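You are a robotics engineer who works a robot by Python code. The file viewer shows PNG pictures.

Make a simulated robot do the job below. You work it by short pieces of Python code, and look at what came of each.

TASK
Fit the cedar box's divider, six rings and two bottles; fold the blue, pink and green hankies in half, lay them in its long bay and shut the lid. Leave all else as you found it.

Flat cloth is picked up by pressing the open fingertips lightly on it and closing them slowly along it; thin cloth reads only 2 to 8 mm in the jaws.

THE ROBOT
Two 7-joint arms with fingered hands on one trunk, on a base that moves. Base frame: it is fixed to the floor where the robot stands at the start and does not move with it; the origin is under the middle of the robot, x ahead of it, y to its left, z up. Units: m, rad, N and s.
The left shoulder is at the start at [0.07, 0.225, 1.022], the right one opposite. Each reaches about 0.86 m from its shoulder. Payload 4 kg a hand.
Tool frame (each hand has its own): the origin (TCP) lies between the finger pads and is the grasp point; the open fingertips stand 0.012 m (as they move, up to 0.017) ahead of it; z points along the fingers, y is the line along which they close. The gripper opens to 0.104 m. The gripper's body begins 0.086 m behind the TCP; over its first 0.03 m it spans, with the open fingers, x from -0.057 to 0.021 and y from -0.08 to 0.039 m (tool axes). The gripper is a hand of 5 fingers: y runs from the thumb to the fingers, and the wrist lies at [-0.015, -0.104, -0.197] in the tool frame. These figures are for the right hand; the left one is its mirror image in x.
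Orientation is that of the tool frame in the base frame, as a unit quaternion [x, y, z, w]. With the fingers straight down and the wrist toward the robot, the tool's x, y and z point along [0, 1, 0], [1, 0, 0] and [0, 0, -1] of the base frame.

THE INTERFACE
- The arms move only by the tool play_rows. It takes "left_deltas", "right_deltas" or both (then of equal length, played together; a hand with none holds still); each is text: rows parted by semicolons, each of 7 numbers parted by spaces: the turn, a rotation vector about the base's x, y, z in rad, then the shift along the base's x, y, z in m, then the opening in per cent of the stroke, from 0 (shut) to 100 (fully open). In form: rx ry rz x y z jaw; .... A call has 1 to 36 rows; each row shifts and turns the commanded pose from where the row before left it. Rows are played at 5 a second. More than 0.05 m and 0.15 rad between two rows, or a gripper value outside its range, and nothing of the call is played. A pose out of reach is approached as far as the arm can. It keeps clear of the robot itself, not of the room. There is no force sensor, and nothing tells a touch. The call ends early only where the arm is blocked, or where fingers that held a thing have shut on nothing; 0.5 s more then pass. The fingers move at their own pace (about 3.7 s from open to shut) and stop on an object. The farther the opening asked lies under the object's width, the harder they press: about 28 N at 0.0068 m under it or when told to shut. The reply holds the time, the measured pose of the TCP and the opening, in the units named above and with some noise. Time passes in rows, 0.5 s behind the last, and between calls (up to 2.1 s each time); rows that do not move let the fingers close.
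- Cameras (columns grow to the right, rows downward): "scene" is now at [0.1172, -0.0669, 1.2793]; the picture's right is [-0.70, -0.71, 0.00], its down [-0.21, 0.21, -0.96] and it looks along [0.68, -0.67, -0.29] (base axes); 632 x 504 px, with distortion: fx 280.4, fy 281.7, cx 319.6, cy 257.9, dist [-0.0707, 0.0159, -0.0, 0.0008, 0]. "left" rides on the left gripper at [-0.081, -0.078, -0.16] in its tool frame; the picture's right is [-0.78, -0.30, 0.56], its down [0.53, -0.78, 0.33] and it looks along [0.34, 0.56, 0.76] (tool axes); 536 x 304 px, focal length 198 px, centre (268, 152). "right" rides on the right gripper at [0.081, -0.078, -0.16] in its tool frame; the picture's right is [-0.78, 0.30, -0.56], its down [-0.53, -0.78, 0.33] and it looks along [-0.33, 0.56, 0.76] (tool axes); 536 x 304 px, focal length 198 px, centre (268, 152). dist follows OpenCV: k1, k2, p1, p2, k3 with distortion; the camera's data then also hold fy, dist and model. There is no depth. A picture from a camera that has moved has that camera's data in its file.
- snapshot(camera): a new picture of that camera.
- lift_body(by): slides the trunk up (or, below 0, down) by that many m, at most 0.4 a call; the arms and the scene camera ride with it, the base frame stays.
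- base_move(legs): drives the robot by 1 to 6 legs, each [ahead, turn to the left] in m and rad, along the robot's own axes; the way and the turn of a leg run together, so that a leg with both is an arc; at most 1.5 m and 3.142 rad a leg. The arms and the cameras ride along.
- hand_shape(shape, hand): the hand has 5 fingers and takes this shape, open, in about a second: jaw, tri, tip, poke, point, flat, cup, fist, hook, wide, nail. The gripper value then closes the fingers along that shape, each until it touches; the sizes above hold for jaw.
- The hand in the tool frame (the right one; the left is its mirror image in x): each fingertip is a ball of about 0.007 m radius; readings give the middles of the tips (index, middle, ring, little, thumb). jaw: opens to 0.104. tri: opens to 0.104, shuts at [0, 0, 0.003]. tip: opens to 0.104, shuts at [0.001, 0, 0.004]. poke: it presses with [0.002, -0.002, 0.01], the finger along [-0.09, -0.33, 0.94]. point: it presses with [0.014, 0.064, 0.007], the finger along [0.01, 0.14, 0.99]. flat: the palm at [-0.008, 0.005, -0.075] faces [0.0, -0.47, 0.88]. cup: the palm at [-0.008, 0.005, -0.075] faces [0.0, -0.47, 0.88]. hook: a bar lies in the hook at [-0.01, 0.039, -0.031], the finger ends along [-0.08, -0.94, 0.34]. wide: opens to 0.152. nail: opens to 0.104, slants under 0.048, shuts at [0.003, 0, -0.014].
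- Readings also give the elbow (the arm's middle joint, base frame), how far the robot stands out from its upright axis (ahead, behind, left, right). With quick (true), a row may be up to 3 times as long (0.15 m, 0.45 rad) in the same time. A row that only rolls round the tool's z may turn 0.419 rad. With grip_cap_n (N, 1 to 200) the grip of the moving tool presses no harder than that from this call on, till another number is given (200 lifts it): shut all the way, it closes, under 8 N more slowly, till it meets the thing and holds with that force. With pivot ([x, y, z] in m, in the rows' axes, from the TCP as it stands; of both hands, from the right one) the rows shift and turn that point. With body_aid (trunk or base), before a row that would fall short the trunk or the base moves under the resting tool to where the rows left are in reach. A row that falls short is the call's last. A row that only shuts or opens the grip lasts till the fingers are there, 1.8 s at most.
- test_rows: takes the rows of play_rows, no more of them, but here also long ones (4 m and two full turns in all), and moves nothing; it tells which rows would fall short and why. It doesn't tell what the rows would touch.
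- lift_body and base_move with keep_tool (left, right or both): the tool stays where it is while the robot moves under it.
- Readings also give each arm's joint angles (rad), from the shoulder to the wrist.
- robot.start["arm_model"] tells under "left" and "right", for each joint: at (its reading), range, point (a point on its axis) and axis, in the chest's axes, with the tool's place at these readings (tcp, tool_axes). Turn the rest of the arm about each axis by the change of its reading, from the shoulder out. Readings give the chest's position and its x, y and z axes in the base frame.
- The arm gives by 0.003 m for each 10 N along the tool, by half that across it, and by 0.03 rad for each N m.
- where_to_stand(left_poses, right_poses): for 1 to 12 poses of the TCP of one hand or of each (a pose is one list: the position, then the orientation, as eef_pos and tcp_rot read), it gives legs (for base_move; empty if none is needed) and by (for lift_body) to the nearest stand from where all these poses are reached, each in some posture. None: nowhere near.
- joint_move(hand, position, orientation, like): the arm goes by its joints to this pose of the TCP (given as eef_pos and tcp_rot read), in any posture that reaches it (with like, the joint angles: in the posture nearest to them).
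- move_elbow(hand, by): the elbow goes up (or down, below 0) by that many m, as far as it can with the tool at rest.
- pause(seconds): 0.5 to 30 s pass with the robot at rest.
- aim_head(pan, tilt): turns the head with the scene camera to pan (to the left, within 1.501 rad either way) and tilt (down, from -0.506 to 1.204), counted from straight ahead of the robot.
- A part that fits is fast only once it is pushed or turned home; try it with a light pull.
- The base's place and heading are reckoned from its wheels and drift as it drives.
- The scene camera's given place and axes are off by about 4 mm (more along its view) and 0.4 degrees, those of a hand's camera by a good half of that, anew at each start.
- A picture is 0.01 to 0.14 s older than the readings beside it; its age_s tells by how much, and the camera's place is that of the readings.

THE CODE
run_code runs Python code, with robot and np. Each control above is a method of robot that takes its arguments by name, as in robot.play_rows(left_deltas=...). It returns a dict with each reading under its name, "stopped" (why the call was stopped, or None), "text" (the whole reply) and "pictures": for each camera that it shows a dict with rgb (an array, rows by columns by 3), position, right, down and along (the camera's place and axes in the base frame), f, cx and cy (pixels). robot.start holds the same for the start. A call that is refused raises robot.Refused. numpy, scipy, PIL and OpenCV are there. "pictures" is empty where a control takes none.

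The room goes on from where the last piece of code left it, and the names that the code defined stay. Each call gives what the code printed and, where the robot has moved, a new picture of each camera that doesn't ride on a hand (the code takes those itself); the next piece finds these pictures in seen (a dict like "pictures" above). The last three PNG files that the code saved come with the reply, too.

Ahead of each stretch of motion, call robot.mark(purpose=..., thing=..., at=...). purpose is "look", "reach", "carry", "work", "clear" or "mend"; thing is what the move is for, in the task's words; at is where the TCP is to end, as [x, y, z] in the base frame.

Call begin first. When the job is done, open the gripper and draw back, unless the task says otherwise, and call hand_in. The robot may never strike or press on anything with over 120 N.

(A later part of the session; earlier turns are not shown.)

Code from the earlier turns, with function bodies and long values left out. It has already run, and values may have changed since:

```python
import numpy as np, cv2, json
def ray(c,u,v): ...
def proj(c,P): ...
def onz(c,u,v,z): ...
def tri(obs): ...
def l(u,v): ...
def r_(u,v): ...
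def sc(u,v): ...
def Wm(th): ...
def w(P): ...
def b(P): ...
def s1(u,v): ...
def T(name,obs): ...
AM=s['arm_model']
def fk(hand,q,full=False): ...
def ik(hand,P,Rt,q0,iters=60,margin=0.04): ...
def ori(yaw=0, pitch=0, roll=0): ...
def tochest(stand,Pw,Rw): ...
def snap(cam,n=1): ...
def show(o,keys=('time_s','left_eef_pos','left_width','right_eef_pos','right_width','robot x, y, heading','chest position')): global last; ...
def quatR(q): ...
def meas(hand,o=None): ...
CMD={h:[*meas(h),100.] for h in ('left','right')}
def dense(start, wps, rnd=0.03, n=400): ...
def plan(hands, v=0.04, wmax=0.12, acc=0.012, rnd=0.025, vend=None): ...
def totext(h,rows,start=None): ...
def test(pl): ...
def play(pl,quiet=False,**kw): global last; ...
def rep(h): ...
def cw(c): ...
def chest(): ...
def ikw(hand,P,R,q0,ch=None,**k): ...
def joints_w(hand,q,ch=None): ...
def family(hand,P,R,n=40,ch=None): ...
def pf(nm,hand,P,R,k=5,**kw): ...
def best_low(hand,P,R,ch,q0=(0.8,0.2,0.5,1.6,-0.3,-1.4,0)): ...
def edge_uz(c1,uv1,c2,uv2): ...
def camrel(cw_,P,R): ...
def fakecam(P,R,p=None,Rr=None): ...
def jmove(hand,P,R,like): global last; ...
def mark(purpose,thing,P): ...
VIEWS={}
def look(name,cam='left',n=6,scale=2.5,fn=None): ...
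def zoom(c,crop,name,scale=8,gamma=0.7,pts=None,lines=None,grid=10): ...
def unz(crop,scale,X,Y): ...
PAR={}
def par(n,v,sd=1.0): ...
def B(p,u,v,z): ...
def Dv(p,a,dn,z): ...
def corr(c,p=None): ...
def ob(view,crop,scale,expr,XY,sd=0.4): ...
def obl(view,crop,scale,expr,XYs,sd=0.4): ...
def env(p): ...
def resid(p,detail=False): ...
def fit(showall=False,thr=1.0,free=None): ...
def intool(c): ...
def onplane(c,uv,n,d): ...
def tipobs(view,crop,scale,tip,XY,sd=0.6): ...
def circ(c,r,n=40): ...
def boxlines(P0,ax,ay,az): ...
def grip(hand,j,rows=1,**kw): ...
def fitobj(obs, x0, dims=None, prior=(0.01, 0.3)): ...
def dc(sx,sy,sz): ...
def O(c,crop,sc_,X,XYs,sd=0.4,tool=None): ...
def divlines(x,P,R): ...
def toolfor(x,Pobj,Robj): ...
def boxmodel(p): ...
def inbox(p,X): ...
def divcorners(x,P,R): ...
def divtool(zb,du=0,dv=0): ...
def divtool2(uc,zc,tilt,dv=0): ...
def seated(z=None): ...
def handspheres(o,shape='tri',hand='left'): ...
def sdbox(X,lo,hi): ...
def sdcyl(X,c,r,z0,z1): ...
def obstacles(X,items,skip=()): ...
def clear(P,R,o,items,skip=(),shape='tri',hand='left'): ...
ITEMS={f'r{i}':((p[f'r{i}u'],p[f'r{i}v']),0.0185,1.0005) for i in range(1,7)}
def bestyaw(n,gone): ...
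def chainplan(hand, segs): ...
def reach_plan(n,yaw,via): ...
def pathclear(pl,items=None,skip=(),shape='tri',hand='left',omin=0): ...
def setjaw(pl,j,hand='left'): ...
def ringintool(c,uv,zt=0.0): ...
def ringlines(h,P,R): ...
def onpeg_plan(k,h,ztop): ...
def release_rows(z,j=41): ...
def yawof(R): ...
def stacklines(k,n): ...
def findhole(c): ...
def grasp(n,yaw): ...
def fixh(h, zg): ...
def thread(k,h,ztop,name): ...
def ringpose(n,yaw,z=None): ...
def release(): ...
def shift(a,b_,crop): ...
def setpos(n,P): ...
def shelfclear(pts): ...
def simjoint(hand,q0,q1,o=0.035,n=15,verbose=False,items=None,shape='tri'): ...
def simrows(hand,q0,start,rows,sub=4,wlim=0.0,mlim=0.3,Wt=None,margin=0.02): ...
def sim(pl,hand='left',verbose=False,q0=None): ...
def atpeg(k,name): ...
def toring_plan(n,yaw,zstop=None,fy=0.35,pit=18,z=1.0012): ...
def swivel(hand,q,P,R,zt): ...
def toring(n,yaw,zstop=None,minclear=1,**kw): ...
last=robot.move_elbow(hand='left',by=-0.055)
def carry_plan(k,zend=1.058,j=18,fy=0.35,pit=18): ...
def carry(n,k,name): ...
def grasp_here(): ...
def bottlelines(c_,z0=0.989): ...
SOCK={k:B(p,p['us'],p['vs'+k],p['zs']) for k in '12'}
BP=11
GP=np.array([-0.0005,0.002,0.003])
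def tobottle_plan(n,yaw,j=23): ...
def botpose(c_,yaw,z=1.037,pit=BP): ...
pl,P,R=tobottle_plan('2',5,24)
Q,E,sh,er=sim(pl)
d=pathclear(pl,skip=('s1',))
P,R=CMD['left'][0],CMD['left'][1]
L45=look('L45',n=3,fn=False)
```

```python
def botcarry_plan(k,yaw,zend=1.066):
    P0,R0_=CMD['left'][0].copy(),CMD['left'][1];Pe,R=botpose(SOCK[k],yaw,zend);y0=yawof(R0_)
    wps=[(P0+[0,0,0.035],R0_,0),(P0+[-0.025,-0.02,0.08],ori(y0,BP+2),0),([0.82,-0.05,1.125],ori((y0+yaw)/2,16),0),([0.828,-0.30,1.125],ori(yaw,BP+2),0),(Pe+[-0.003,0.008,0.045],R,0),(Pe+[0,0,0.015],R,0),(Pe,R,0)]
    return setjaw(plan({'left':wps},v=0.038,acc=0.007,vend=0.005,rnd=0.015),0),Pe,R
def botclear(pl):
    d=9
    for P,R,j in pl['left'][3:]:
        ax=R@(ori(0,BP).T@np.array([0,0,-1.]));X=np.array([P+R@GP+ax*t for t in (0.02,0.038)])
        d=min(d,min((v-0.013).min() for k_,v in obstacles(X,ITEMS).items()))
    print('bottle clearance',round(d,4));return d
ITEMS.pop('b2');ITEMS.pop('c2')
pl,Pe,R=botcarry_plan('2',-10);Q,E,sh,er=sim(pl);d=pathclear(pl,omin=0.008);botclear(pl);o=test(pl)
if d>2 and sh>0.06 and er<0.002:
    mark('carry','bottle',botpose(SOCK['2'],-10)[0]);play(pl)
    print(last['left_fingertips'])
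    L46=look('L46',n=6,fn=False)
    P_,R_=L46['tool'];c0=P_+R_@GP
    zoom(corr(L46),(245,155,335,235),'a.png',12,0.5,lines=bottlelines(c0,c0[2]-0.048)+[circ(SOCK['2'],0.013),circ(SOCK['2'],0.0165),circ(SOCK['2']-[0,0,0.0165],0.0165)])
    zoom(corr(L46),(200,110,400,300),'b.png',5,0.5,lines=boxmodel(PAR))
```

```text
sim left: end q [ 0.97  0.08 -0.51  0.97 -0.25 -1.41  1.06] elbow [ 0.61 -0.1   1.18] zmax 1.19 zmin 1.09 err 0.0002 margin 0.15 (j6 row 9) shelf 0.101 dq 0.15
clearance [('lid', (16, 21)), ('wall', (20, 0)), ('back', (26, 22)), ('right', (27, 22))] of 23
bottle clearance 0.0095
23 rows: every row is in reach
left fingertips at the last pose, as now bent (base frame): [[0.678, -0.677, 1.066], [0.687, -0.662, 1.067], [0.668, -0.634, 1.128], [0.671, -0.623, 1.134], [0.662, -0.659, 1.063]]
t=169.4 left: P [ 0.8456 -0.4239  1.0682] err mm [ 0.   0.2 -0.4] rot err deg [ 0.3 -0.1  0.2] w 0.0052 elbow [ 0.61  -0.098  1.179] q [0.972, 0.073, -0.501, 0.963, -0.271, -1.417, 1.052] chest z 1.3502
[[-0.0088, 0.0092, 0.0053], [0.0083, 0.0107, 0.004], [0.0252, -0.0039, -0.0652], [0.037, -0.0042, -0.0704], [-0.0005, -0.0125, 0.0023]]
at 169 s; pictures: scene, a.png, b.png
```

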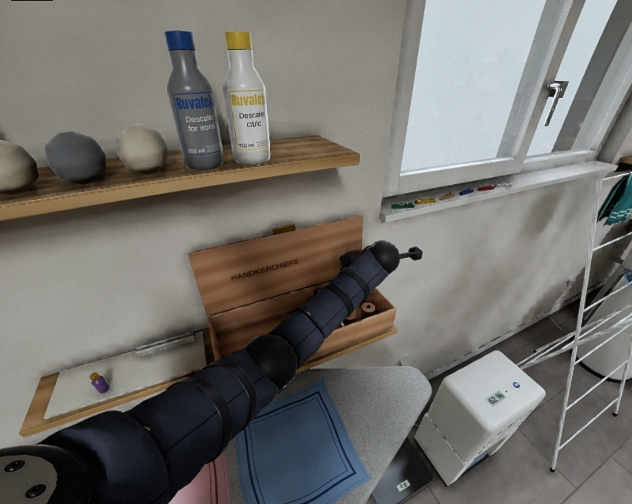

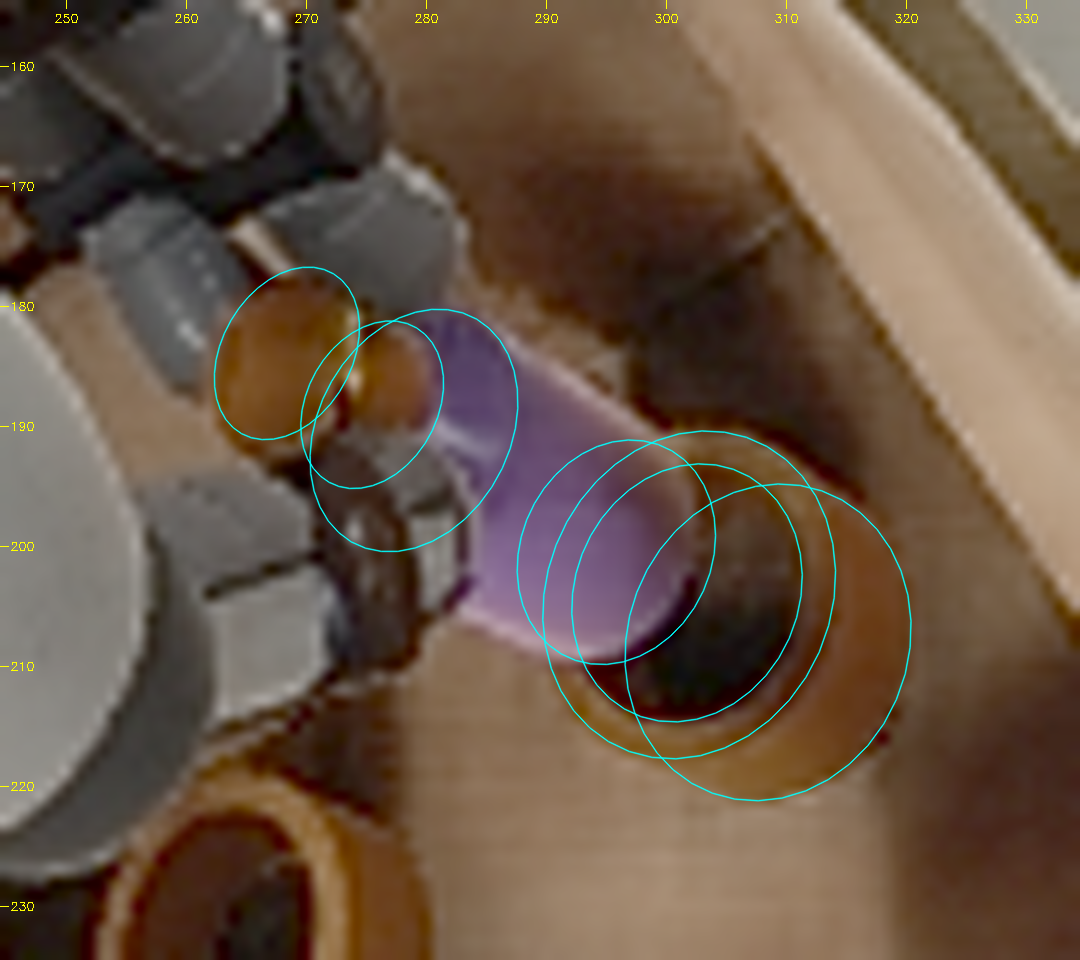

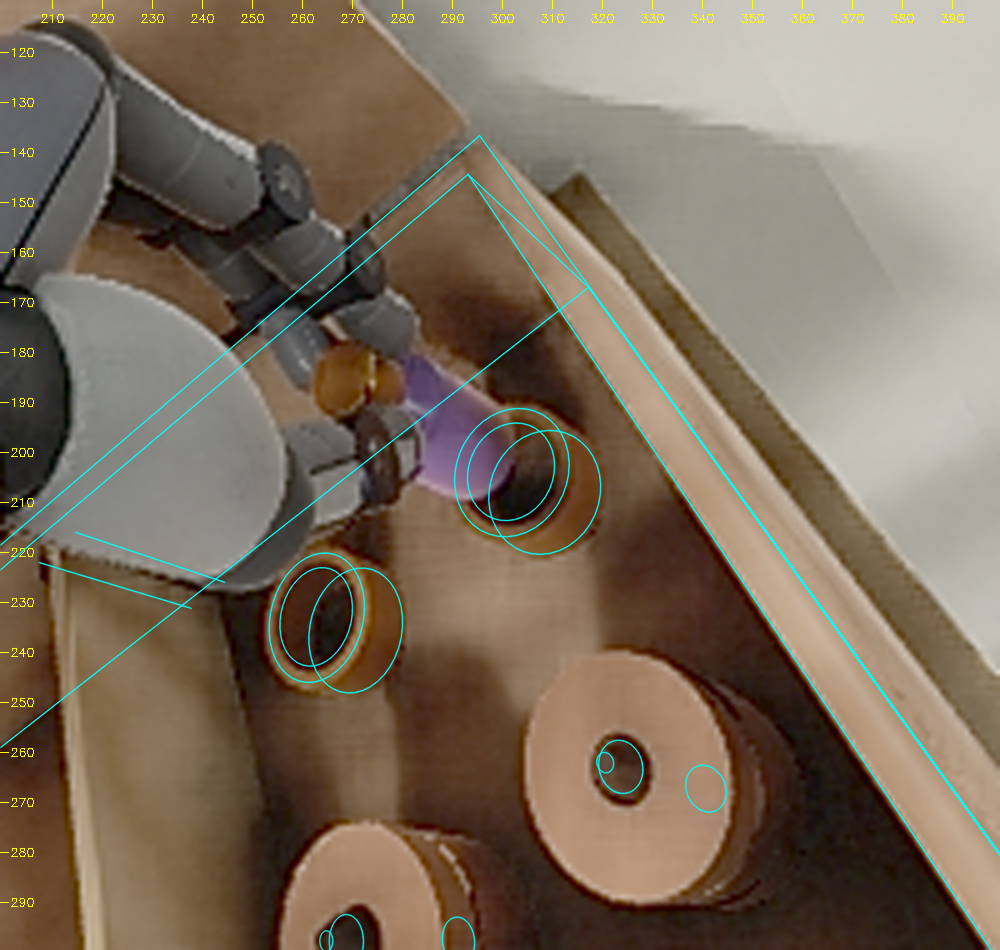

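```python
def botfoot(c,dpx,lift=0.0008):
    P_,R_=c['tool'];c0=P_+R_@GP;f0=c0-[0,0,0.047];uv=proj(corr(c),f0)[0]+dpx
    return onz(corr(c),*uv,f0[2]+lift)-[0,0,0.001]
def insert(k,foot,name,zf=0.9893):
    Pm=meas('left')[0];P0,R=CMD['left'][0].copy(),CMD['left'][1]
    d=np.array([*(SOCK[k][:2]-foot[:2]),0]);print('corr',d)
    pl=plan({'left':[(P0+d+[0,0,1.011-foot[2]],R,0),(P0+d+[0,0,zf-foot[2]],R,0)]},v=0.005,acc=0.003,rnd=0.001)
    pathclear(pl,omin=0.008,skip=('sock'+k,))
    mark('work','bottle',pl['left'][-1][0]);play(pl)
    c=look(name,n=4,fn=False)
    zoom(corr(c),(245,155,335,235),'a.png',10,0.5,lines=bottlelines(SOCK[k],0.989)+[circ(SOCK[k],0.0165)])
foot=botfoot(L46,np.array([-1.3,-0.2]));print(foot)
insert('2',foot,'L47')
```

```text
[ 0.8488 -0.4238  1.0184]
corr [-0.0008 -0.0012  0.    ]
clearance [('back', (12, 6)), ('lid', (14, 4)), ('right', (20, 5)), ('s2', (23, 6))] of 7
t=171.1 left: P [ 0.8451 -0.4251  1.0401] err mm [0.3 0.2 0.7] rot err deg [ 0.1 -0.1  0.2] w 0.0052 elbow [ 0.605 -0.098  1.172] q [0.949, 0.063, -0.508, 0.911, -0.29, -1.356, 1.089] chest z 1.3503
at 171 s; pictures: scene, a.png
```

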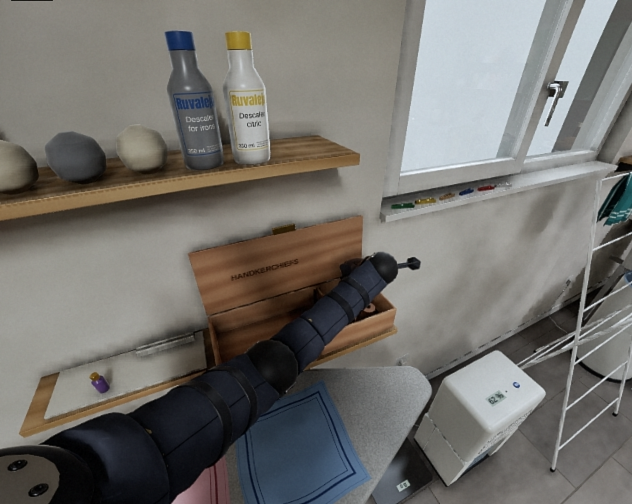

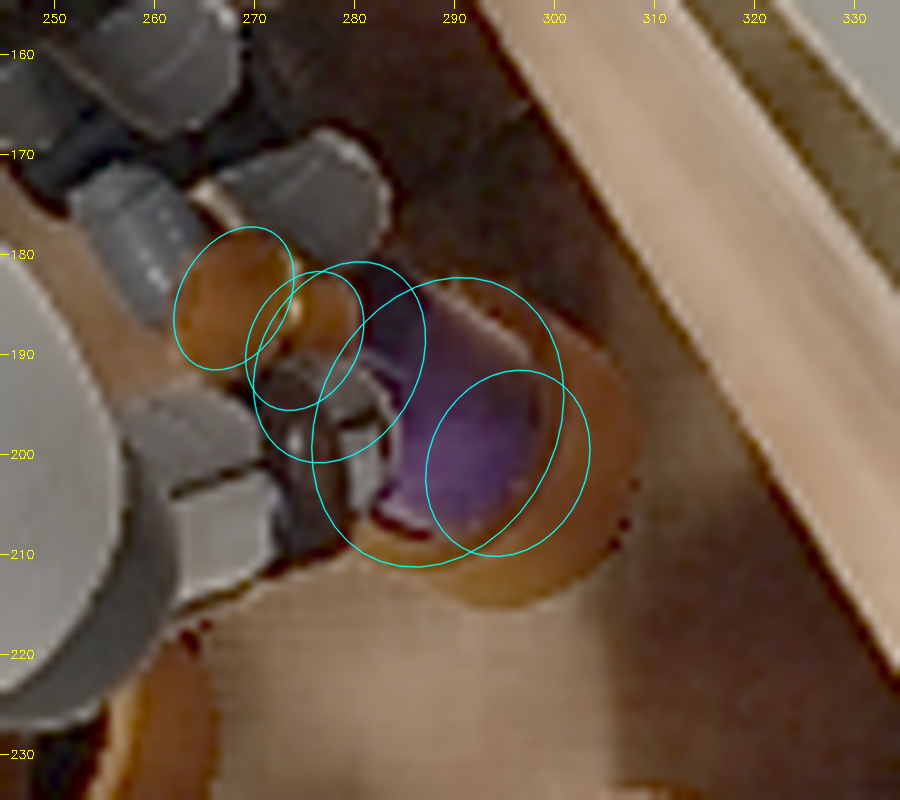

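```python
def botrelease():
    P,R=CMD['left'][0].copy(),CMD['left'][1]
    play({'left':[(P-[0,0,0.0012],R,0),(P-[0,0,0.0012],R,0),(P,R,0),(P,R,20)]})
botrelease()
L48=look('L48',n=3,fn=False);zoom(corr(L48),(245,155,335,235),'a.png',8,0.5,lines=bottlelines(SOCK['2'],0.989))
ITEMS['B2']=(tuple(SOCK['2'][:2]),0.0115,1.027);ITEMS['C2']=(tuple(SOCK['2'][:2]),0.008,1.042)
pl,P,R=tobottle_plan('1',5,24);Q,E,sh,er=sim(pl);d=pathclear(pl,skip=('B2','C2'));o=test(pl)
if d>1 and sh>0.06:
    mark('reach','bottle',P);play(pl)
    L49=look('L49',n=3,fn=False);zoom(corr(L49),(230,130,330,240),'b.png',8,0.55,lines=bottlelines(ITEMS['b1'][0]))
```

```text
t=173.2 left: P [ 0.8448 -0.4254  1.0396] err mm [-0.   0.   0.2] rot err deg [ 0.2 -0.   0.2] w 0.021 elbow [ 0.605 -0.098  1.172] q [0.949, 0.063, -0.508, 0.909, -0.29, -1.356, 1.091] chest z 1.3502
sim left: end q [-0.76  0.42  1.04  2.18  0.47 -1.15  0.56] elbow [0.42 0.36 1.13] zmax 1.17 zmin 1.09 err 0.0002 margin 0.08 (j4 row 14) shelf 0.123 dq 0.19
clearance [('c1', (3, 25)), ('b1', (4, 25)), ('back', (8, 0)), ('lid', (9, 0))] of 26
26 rows: every row is in reach
left fingertips at the last pose, as now bent (base frame): [[0.883, -0.041, 1.039], [0.886, -0.023, 1.039], [0.856, 0.0, 1.096], [0.857, 0.012, 1.1], [0.85, -0.024, 1.033]]
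t=178.9 left: P [0.8333 0.2411 1.0396] err mm [-0.2  0.2  0. ] rot err deg [ 0.2 -0.1  0.2] w 0.0244 elbow [0.417 0.367 1.139] q [-0.796, 0.438, 1.035, 2.187, 0.464, -1.138, 0.604] chest z 1.3501
at 179 s; pictures: scene, a.png, b.png
```

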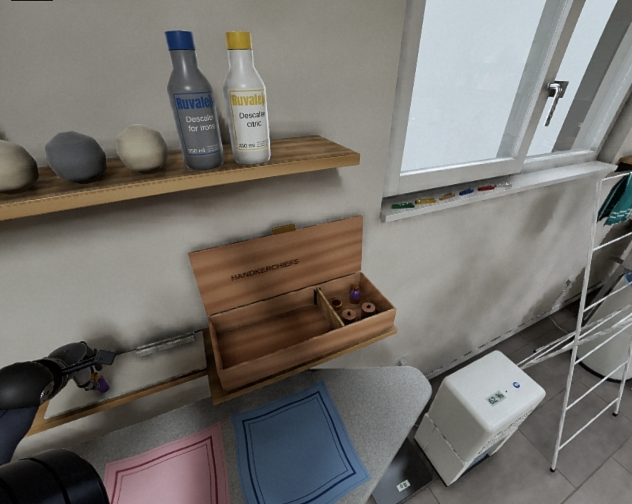

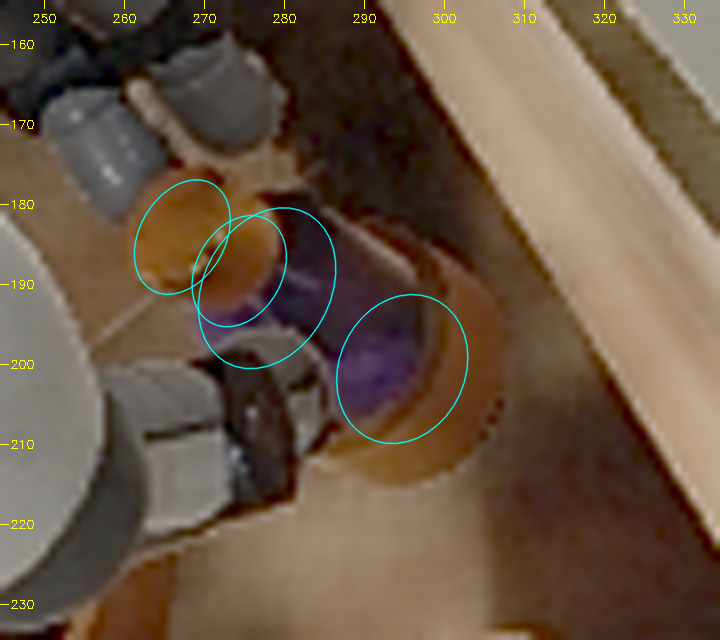

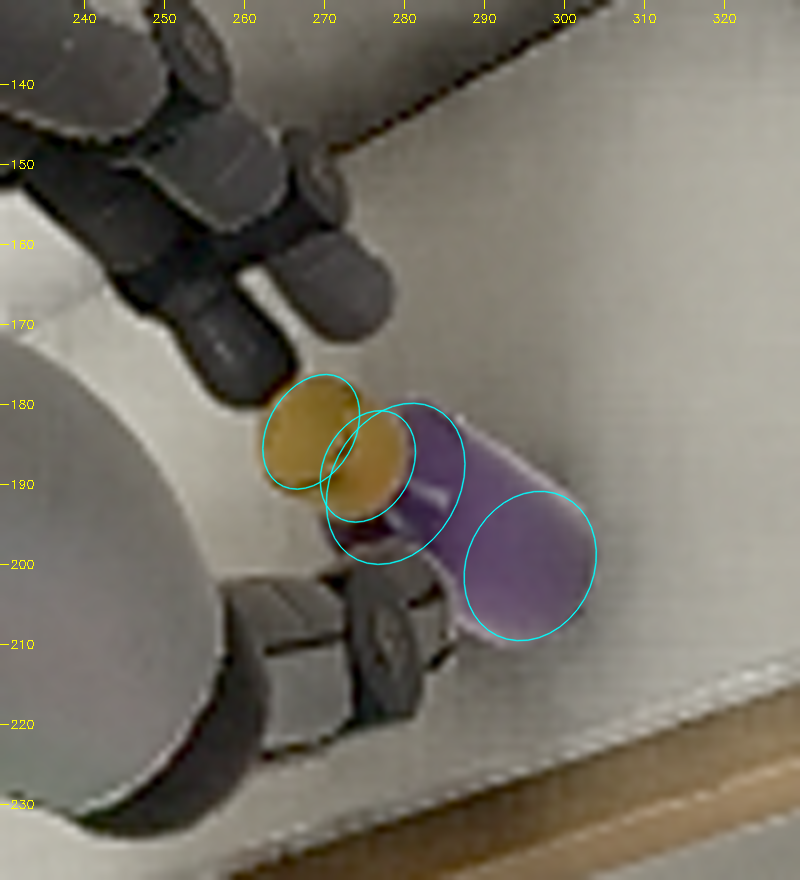

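```python
S49=look('S49','scene',6,fn=False)
P,R=CMD['left'][0]+np.array([0.0005,0,0]),CMD['left'][1]
play({'left':[(P,R,0)]*2},grip_cap_n=8);print(last['left_fingertips'])
if 0.003<last['left_width']<0.014:
    ITEMS.pop('b1');ITEMS.pop('c1')
    def botcarry_plan(k,yaw,zend=1.066):
        P0,R0_=CMD['left'][0].copy(),CMD['left'][1];Pe,R=botpose(SOCK[k],yaw,zend);y0=yawof(R0_)
        wps=[(P0+[0,0,0.025],R0_,0),(P0+[0.003,-0.08,0.07],ori(y0,BP+2),0),([0.83,-0.02,1.125],ori((y0+yaw)/2,16),0),([0.832,-0.29,1.125],ori(yaw,BP+2),0),(Pe+[-0.003,0.006,0.05],R,0),(Pe+[0,0,0.015],R,0),(Pe,R,0)]
        return setjaw(plan({'left':wps},v=0.038,acc=0.007,vend=0.005,rnd=0.015),0),Pe,R
    pl,Pe,R=botcarry_plan('1',-5);Q,E,sh,er=sim(pl);d=pathclear(pl,omin=0.008);db=botclear(pl);o=test(pl)
    if d>2 and sh>0.06 and er<0.002 and db>0.004:
        mark('carry','bottle',botpose(SOCK['1'],-5)[0]);play(pl)
        L50=look('L50',n=6,fn=False)
        P_,R_=L50['tool'];c0=P_+R_@GP
        zoom(corr(L50),(245,155,335,235),'a.png',12,0.5,lines=bottlelines(c0,c0[2]-0.048)+[circ(SOCK['1'],0.013),circ(SOCK['1'],0.0165),circ(SOCK['1']-[0,0,0.0165],0.0165)])
```

```text
t=180.6 left: P [0.8332 0.2411 1.0397] err mm [-0.7  0.2  0.1] rot err deg [ 0.2 -0.1  0.2] w 0.006 elbow [0.417 0.367 1.139] q [-0.796, 0.438, 1.035, 2.187, 0.464, -1.138, 0.604] chest z 1.3501
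[[-0.0089, 0.0114, 0.0042], [0.0086, 0.0116, 0.0047], [0.0243, -0.0071, -0.0622], [0.0355, -0.0069, -0.0677], [-0.0006, -0.0117, 0.0028]]
sim left: end q [ 0.89  0.28 -0.65  1.26 -0.11 -1.6   1.18] elbow [ 0.65 -0.04  1.16] zmax 1.17 zmin 1.14 err 0.0001 margin 0.11 (j6 row 13) shelf 0.099 dq 0.22
clearance [('lid', (16, 23)), ('back', (26, 23)), ('divider', (29, 23)), ('wall', (45, 22))] of 24
bottle clearance 0.0095
24 rows: every row is in reach
left fingertips at the last pose, as now bent (base frame): [[0.701, -0.617, 1.067], [0.708, -0.6, 1.066], [0.686, -0.574, 1.128], [0.689, -0.563, 1.134], [0.683, -0.6, 1.063]]
t=185.7 left: P [ 0.8469 -0.3603  1.0685] err mm [ 0.6  0.2 -0.1] rot err deg [ 0.1 -0.1  0.3] w 0.0064 elbow [ 0.646 -0.04   1.162] q [0.892, 0.279, -0.646, 1.257, -0.115, -1.602, 1.176] chest z 1.3505
at 186 s; pictures: scene, a.png
```

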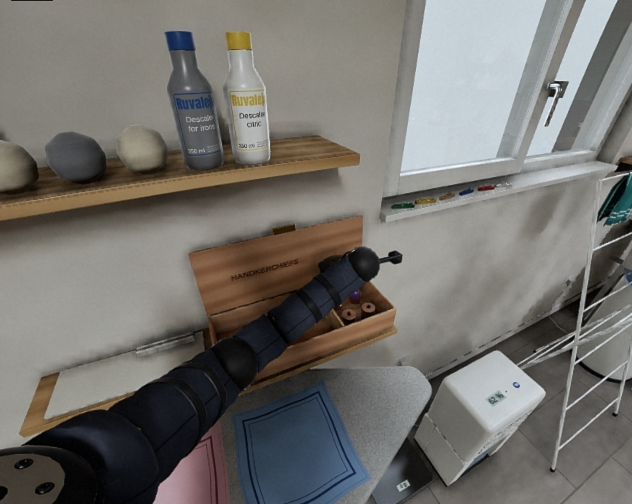

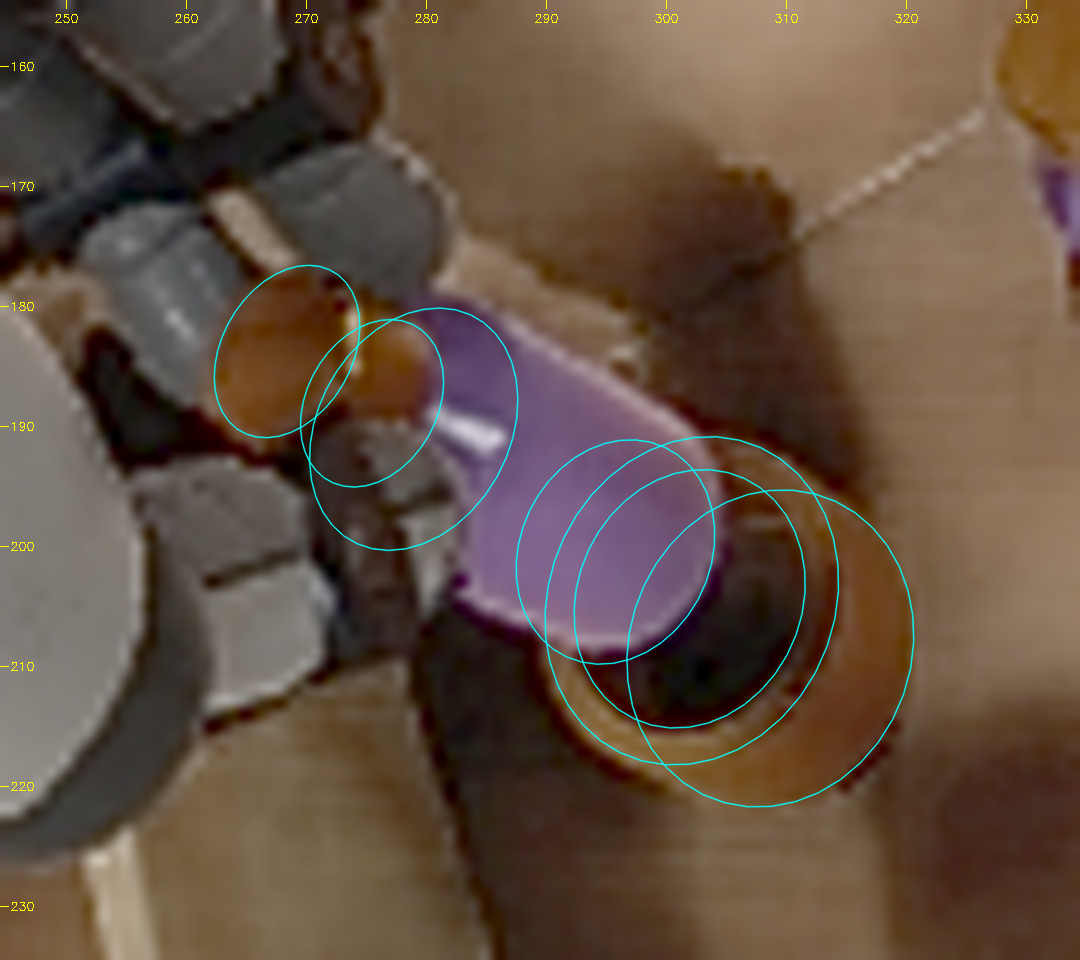

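```python
foot=botfoot(L50,np.array([0.2,-1.6]),0.0004);print(foot)
insert('1',foot,'L51',0.9888)
```

```text
[ 0.8508 -0.3622  1.0183]
corr [-0.0019  0.0009  0.    ]
clearance [('back', (13, 6)), ('lid', (15, 6)), ('divider', (20, 6)), ('s1', (22, 6))] of 7
t=187.4 left: P [ 0.8444 -0.3598  1.0399] err mm [ 0.  -0.1  0.9] rot err deg [ 0.  -0.2  0.2] w 0.0064 elbow [ 0.639 -0.036  1.151] q [0.852, 0.272, -0.653, 1.23, -0.138, -1.55, 1.21] chest z 1.3506
at 187 s; pictures: scene, a.png
```

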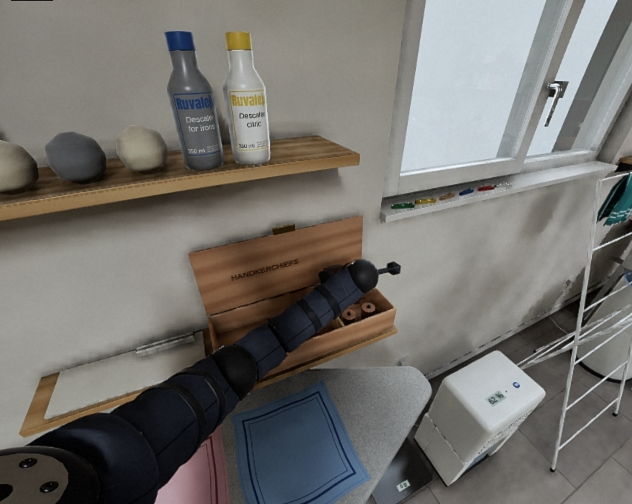

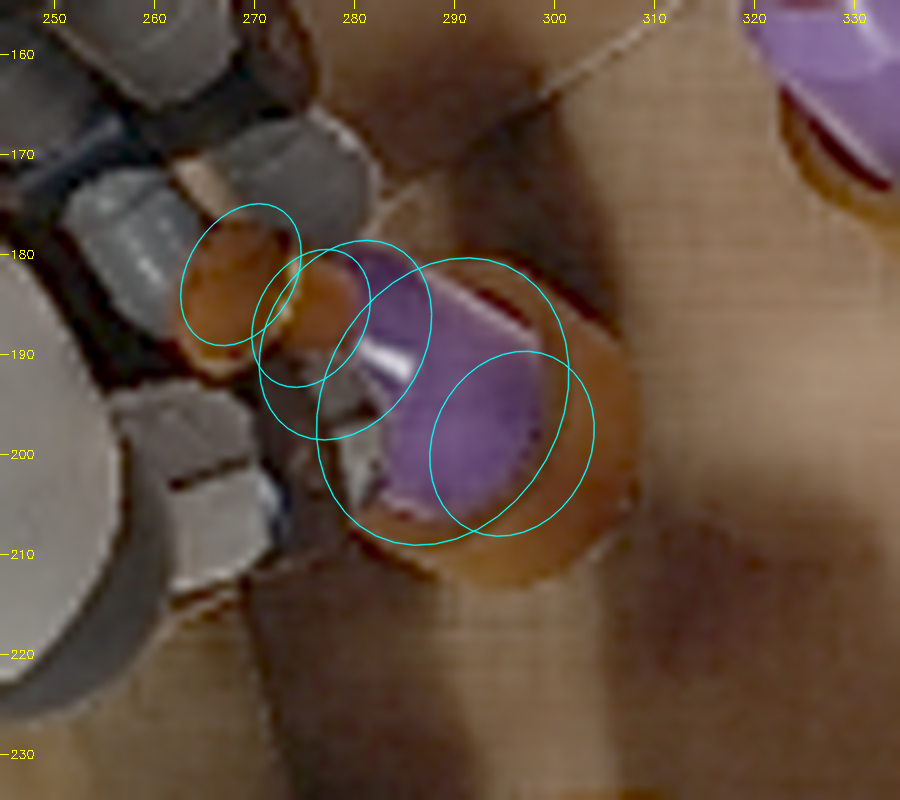

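```python
botrelease()
ITEMS['B1']=(tuple(SOCK['1'][:2]),0.0115,1.027);ITEMS['C1']=(tuple(SOCK['1'][:2]),0.008,1.042)
L52=look('L52',n=3,fn=False);zoom(corr(L52),(200,110,400,300),'a.png',5,0.5,lines=bottlelines(SOCK['1'],0.989)[:1]+bottlelines(SOCK['2'],0.989)[:1])
zoom(corr(S49),(90,365,380,504),'b.png',5,0.8)
zoom(corr(VIEWS['L19']),(360,170,536,304),'c.png',7,0.8)
def chestat(u,v,h,z): return (np.array([u,v,z]),Wm(np.radians(h)))
def pairposes(uc,vc,z,pit=2,half=0.095,yw=15):
    return {'left':([uc,vc+half,z],ori(-yw,pit)),'right':([uc,vc-half,z],ori(yw,pit))}
KP={'blue':pairposes(0.595,-0.135,0.885),'pink':pairposes(0.6,0.15,0.885),'green':pairposes(0.6,0.435,0.885),'bayhigh':pairposes(0.745,-0.167,1.18,25),'baylow':pairposes(0.858,-0.167,1.015,15)}
Q0={'left':(0.3,0.3,0.3,1.8,0,-1.4,0.2),'right':(0.3,0.3,-0.3,1.8,0,-1.4,-0.2)}
print(AM['right']['axis'][2],AM['left']['axis'][2])
for h in (-18,-5,10,35):
    print('heading',h)
    for nm,pp in KP.items():
        out=''
        for hand,(P,R) in pp.items():
            q,e,el,m=best_low(hand,P,R,chestat(0.202,0.026,h,1.40),q0=Q0[hand]);out+=f' {hand} e={e:.3f} m={m:.2f} {np.round(el,2)} {np.round(q,1)}'
        print(f'  {nm:8s}',out)
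```

```text
t=189.4 left: P [ 0.8442 -0.3596  1.0384] err mm [-0.1  0.  -0.6] rot err deg [ 0.1 -0.1  0.3] w 0.0204 elbow [ 0.639 -0.036  1.151] q [0.85, 0.271, -0.653, 1.229, -0.138, -1.55, 1.21] chest z 1.3505
[-0.0072, -0.6609, 0.7504] [-0.6565, 0.1194, -0.7448]
heading -18
  blue      left e=0.000 m=0.52 [0.31 0.26 1.07] [-0.2  0.1 -0.6  1.9 -0.5 -1.1  0.8] right e=0.000 m=0.46 [ 0.19 -0.22  1.07] [-0.1  0.1 -0.1  1.8  0.3 -1.  -0.5]
  pink      left e=0.000 m=0.45 [0.19 0.29 1.11] [-0.6  0.   0.4  2.1  0.4 -0.9 -0.3] right e=0.000 m=0.45 [ 0.32 -0.24  1.09] [ 0.4  0.  -1.3  1.5 -0.1 -1.1  0.9]
  green     left e=0.000 m=0.49 [0.37 0.29 1.08] [ 0.   0.2  1.5  1.5  0.7 -1.5 -1.4] right e=0.095 m=0.00 [ 0.35 -0.1   1.12] [ 0.4 -0.4 -1.6  1.1 -0.3 -0.9  1.2]
  bayhigh   left e=0.000 m=0.37 [0.47 0.18 1.1 ] [ 0.4  0.  -0.6  2.1 -0.4 -1.5  0.5] right e=0.000 m=0.45 [ 0.35 -0.27  1.11] [ 0.4  0.  -0.1  1.9  0.5 -1.3 -0.3]
  baylow    left e=0.000 m=0.45 [0.49 0.18 1.11] [ 0.4  0.  -0.4  1.5 -0.2 -1.1  0.5] right e=0.000 m=0.45 [ 0.41 -0.29  1.15] [ 0.7  0.  -0.3  1.1  0.6 -0.9 -0.5]
heading -5
  blue      left e=0.000 m=0.48 [0.31 0.25 1.07] [ 0.   0.1 -0.9  1.7 -0.4 -1.1  0.8] right e=0.000 m=0.45 [ 0.19 -0.22  1.08] [-0.3  0.   0.1  1.9  0.4 -1.  -0.5]
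  pink      left e=0.000 m=0.45 [0.19 0.27 1.09] [-0.4  0.   0.2  2.   0.3 -1.  -0.4] right e=0.000 m=0.45 [ 0.28 -0.21  1.07] [ 0.   0.  -0.9  1.7 -0.3 -1.1  0.6]
  green     left e=0.000 m=0.56 [0.33 0.31 1.08] [ 0.1  0.2  1.1  1.5  0.7 -1.4 -1.3] right e=0.057 m=0.00 [ 0.42 -0.07  1.15] [ 0.6 -0.4 -1.6  1.  -0.1 -1.   1.3]
  bayhigh   left e=0.000 m=0.44 [0.49 0.23 1.14] [ 0.6  0.  -0.9  1.9 -0.2 -1.5  0.7] right e=0.000 m=0.42 [ 0.37 -0.25  1.09] [ 0.3  0.1  0.2  2.1  0.5 -1.4 -0.4]
  baylow    left e=0.000 m=0.44 [0.52 0.22 1.16] [ 0.7  0.  -0.9  1.2 -0.  -1.   0.8] right e=0.000 m=0.47 [ 0.42 -0.24  1.12] [ 0.5  0.1  0.1  1.3  0.5 -1.  -0.6]
heading 10
  blue      left e=0.000 m=0.45 [0.34 0.28 1.09] [ 0.3  0.  -1.3  1.5 -0.2 -1.2  0.9] right e=0.000 m=0.45 [ 0.18 -0.23  1.1 ] [-0.5  0.   0.4  2.   0.5 -1.  -0.5]
  pink      left e=0.000 m=0.45 [0.19 0.27 1.07] [-0.2  0.  -0.1  1.9  0.3 -1.  -0.4] right e=0.000 m=0.51 [ 0.28 -0.21  1.07] [-0.1  0.1 -0.6  1.8 -0.4 -1.1  0.6]
  green     left e=0.000 m=0.56 [0.3  0.34 1.08] [ 0.2  0.2  0.7  1.4  0.6 -1.3 -1.2] right e=0.005 m=0.00 [ 0.47 -0.01  1.17] [ 0.7 -0.4 -1.6  0.8  0.  -1.2  1.5]
  bayhigh   left e=0.000 m=0.38 [0.52 0.28 1.24] [ 1.  -0.  -1.3  1.7  0.1 -1.4  1.1] right e=0.000 m=0.26 [ 0.39 -0.23  1.08] [ 0.2  0.1  0.6  2.2  0.6 -1.5 -0.4]
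  baylow    left e=0.000 m=0.17 [0.52 0.21 1.25] [ 1.1 -0.2 -1.5  0.8  0.3 -0.8  1.1] right e=0.000 m=0.56 [ 0.43 -0.22  1.09] [ 0.3  0.2  0.5  1.6  0.5 -1.1 -0.6]
heading 35
  blue      left e=0.000 m=0.15 [0.3  0.24 1.12] [ 0.4 -0.3 -1.6  1.2 -0.  -1.   0.8] right e=0.000 m=0.45 [ 0.56 -0.4   1.36] [-0.7  1.5 -0.8  2.  -0.8 -0.9  2.5]
  pink      left e=0.000 m=0.45 [0.19 0.29 1.08] [ 0.2  0.  -0.6  1.5  0.3 -1.  -0.3] right e=0.000 m=0.45 [ 0.3  -0.23  1.1 ] [-0.5  0.1 -0.2  2.1 -0.4 -1.   0.7]
  green     left e=0.000 m=0.46 [0.27 0.37 1.12] [ 0.5  0.1  0.1  1.   0.6 -1.1 -1.1] right e=0.000 m=0.44 [ 0.53 -0.01  1.13] [ 0.6  0.  -1.2  1.3 -0.1 -1.4  1.6]
  bayhigh   left e=0.015 m=0.00 [0.44 0.29 1.29] [ 1.2 -0.4 -1.6  1.4  0.2 -1.   1.2] right e=0.000 m=0.19 [ 0.4  -0.21  1.08] [-0.1  0.2  1.4  2.3  1.  -1.6 -0.5]
  baylow    left e=0.096 m=0.00 [0.41 0.27 1.22] [ 0.9 -0.4 -1.6  0.9  0.2 -0.5  0.9] right e=0.000 m=0.59 [ 0.46 -0.16  1.08] [ 0.1  0.2  1.1  1.7  0.6 -1.3 -0.8]
at 189 s; pictures: scene, a.png, b.png, c.png
```

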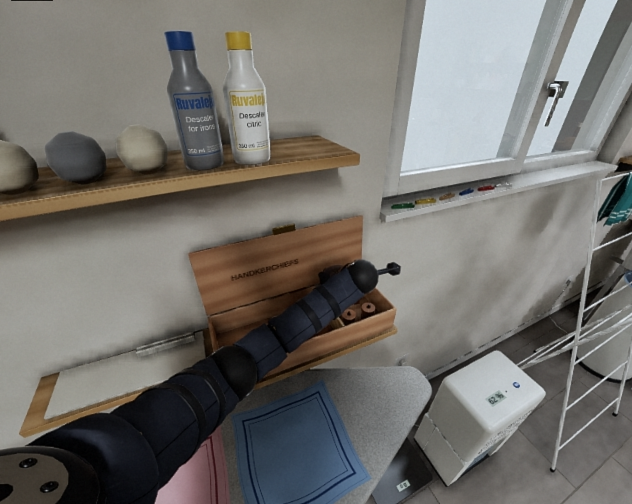

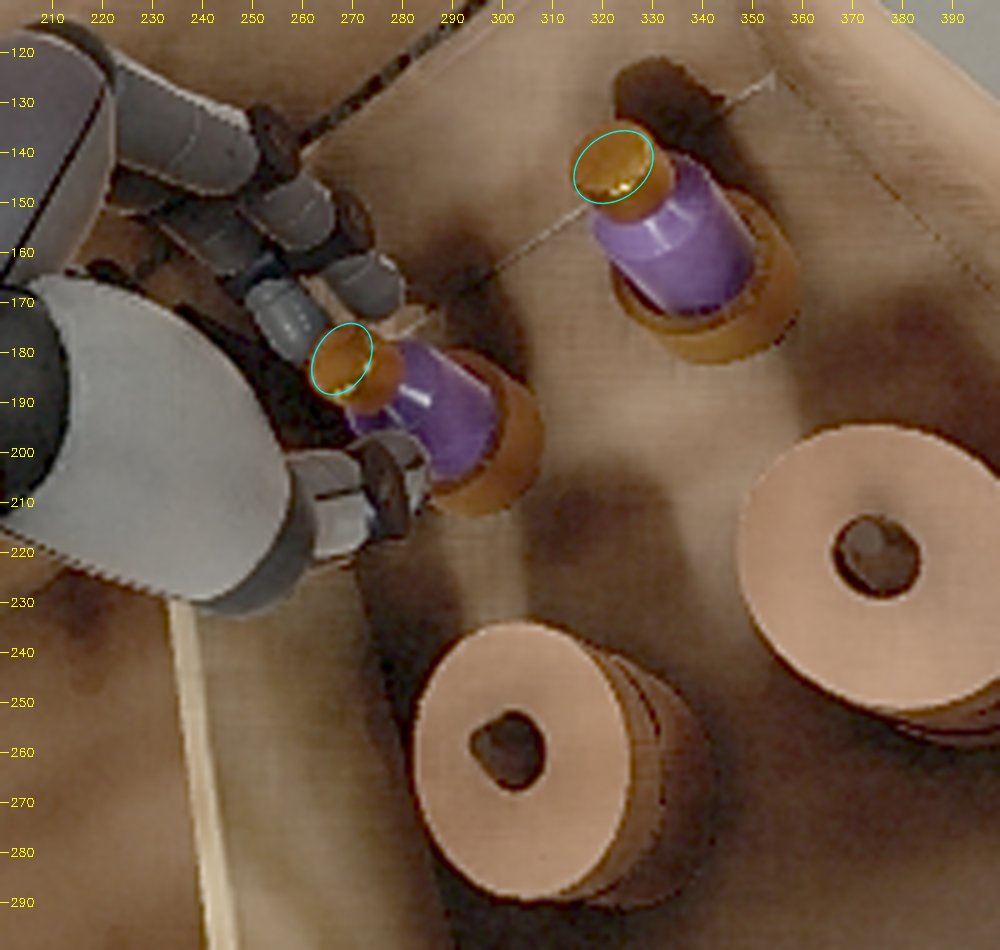

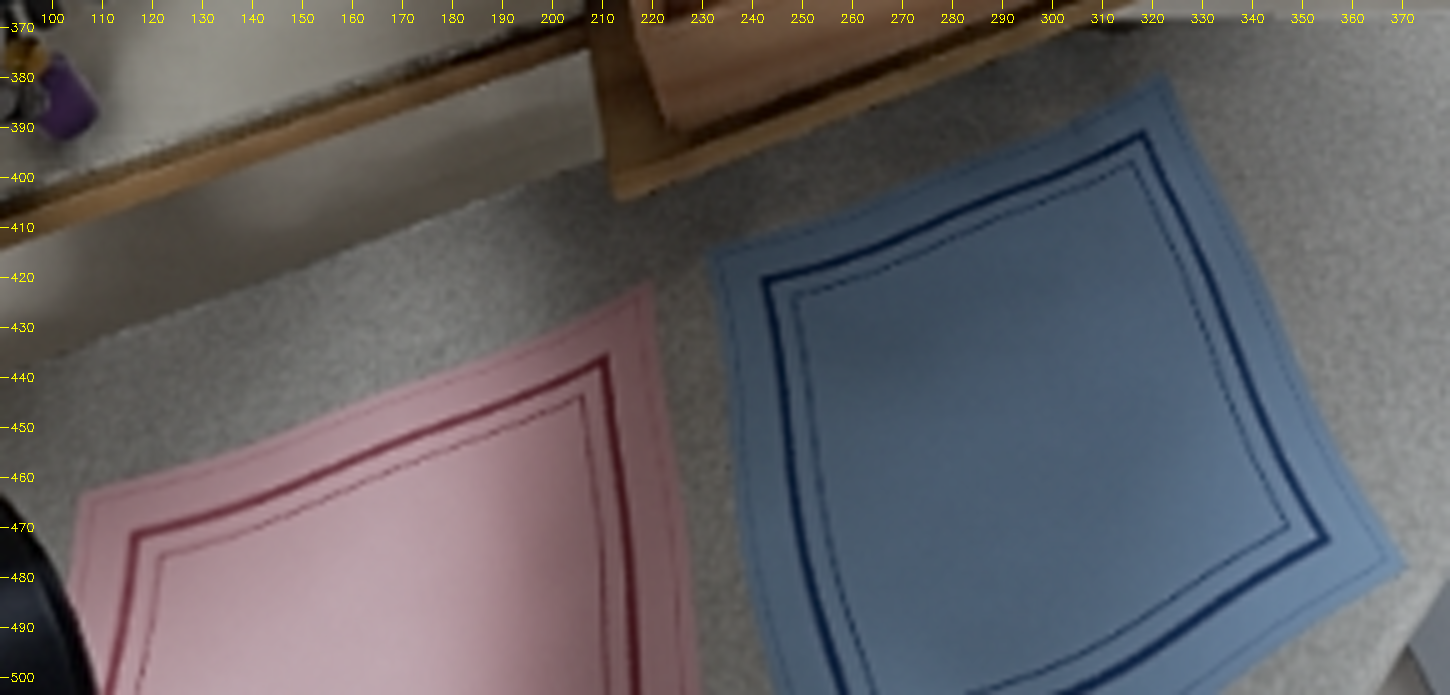

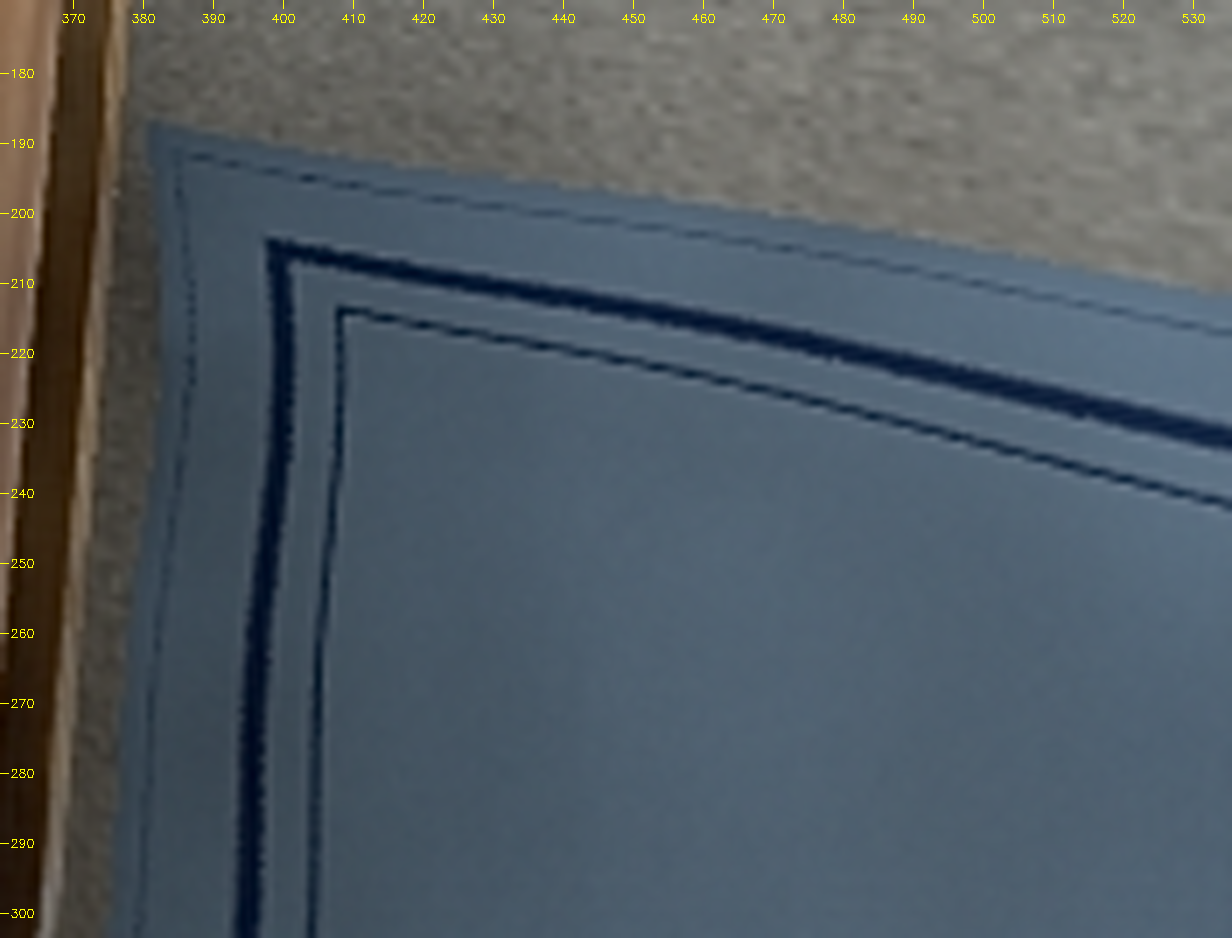

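```python
import inspect
c=look('s100','scene',6)
print(c['position'],c['along'])
print(PAR)
```

```text
[ 0.3144 -0.0517  1.5797] [ 0.7461 -0.354  -0.564 ]
{'left_tx': np.float64(0.0006491173003388108), 'left_rx': np.float64(-0.007745098763832018), 'left_ty': np.float64(0.0002479086163013476), 'left_ry': np.float64(-0.002847879264157118), 'left_tz': np.float64(-0.003487596709979992), 'left_rz': np.float64(-0.00028105691862028386), 'right_tx': np.float64(4.804119374228866e-22), 'right_rx': np.float64(9.614209733317612e-23), 'right_ty': np.float64(-3.9136758727940677e-22), 'right_ry': np.float64(-5.912568289378837e-22), 'right_tz': np.float64(3.9828060786898054e-22), 'right_rz': np.float64(7.691232045061577e-22), 'scene_tx': np.float64(-0.004204250131580396), 'scene_rx': np.float64(0.0011459123348809643), 'scene_ty': np.float64(-0.0017651837900612437), 'scene_ry': np.float64(0.008775967448861458), 'scene_tz': np.float64(0.011274600371450116), 'scene_rz': np.float64(-0.0008595528664348703), 'psi': np.float64(-0.012646249541471997), 'ub': np.float64(0.8893724864028931), 'uf': np.float64(0.7260949315846716), 'vl': np.float64(-0.019872268095006754), 'vr': np.float64(-0.4634099262783321), 't': np.float64(0.007379327259467799), 'zf': np.float64(0.989058467218734), 'zr': np.float64(1.050981203307151), 'us': np.float64(0.8493269141225781), 'vs1': np.float64(-0.3607648178494023), 'vs2': np.float64(-0.4245828303366534), 'zs': np.float64(1.0055493994333704), 'up': np.float64(0.7776470405691571), 'vp1': np.float64(-0.3605708677351846), 'vp2': np.float64(-0.42448077355992325), 'zp': np.float64(1.0342688889940101), 'vsl': np.float64(-0.31632993202671894), 'hs': np.float64(0.007191156887064241), 'zsl': np.float64(1.0467243156267696), 'zt': np.float64(0.990086767546543), 'zring': np.float64(1.0002435474268438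), 'zcap': np.float64(1.041839983085401), 'du': np.float64(0.9043354898109051), 'dv': np.float64(0.1016814234669296), 'dL': np.float64(0.15920252241664384), 'dz': np.float64(1.048347603183382), 'dpsi': np.float64(-0.006128654008767983), 'uw': np.float64(0.931206485768524), 'zsh': np.float64(0.9805797655196735), 'r1u': np.float64(0.8345181807670591), 'r1v': np.float64(0.308380678159737), 'r2u': np.float64(0.8906239022368786), 'r2v': np.float64(0.28221794969815794), 'r3u': np.float64(0.8884264876776674), 'r3v': np.float64(0.22385543817012557), 'r4u': np.float64(0.8594225935781685), 'r4v': np.float64(0.16731474058594598), 'r5u': np.float64(0.8360947151653735), 'r5v': np.float64(0.10663337783364485), 'r6u': np.float64(0.8524092475908465), 'r6v': np.float64(0.043048148777808215), 'b1u': np.float64(0.8321098346511688), 'b1v': np.float64(0.2401493773023559), 'b2u': np.float64(0.8802821780251634), 'b2v': np.float64(0.0955202512617279), 'shu': np.float64(0.7956944601347071), 'shv': np.float64(0.3959941865606587), 'tru': np.float64(0.7990205609293417), 'trv': np.float64(0.3500460585670988), 'trv2': np.float64(0.017)}
at 189 s; pictures: s100.png
```

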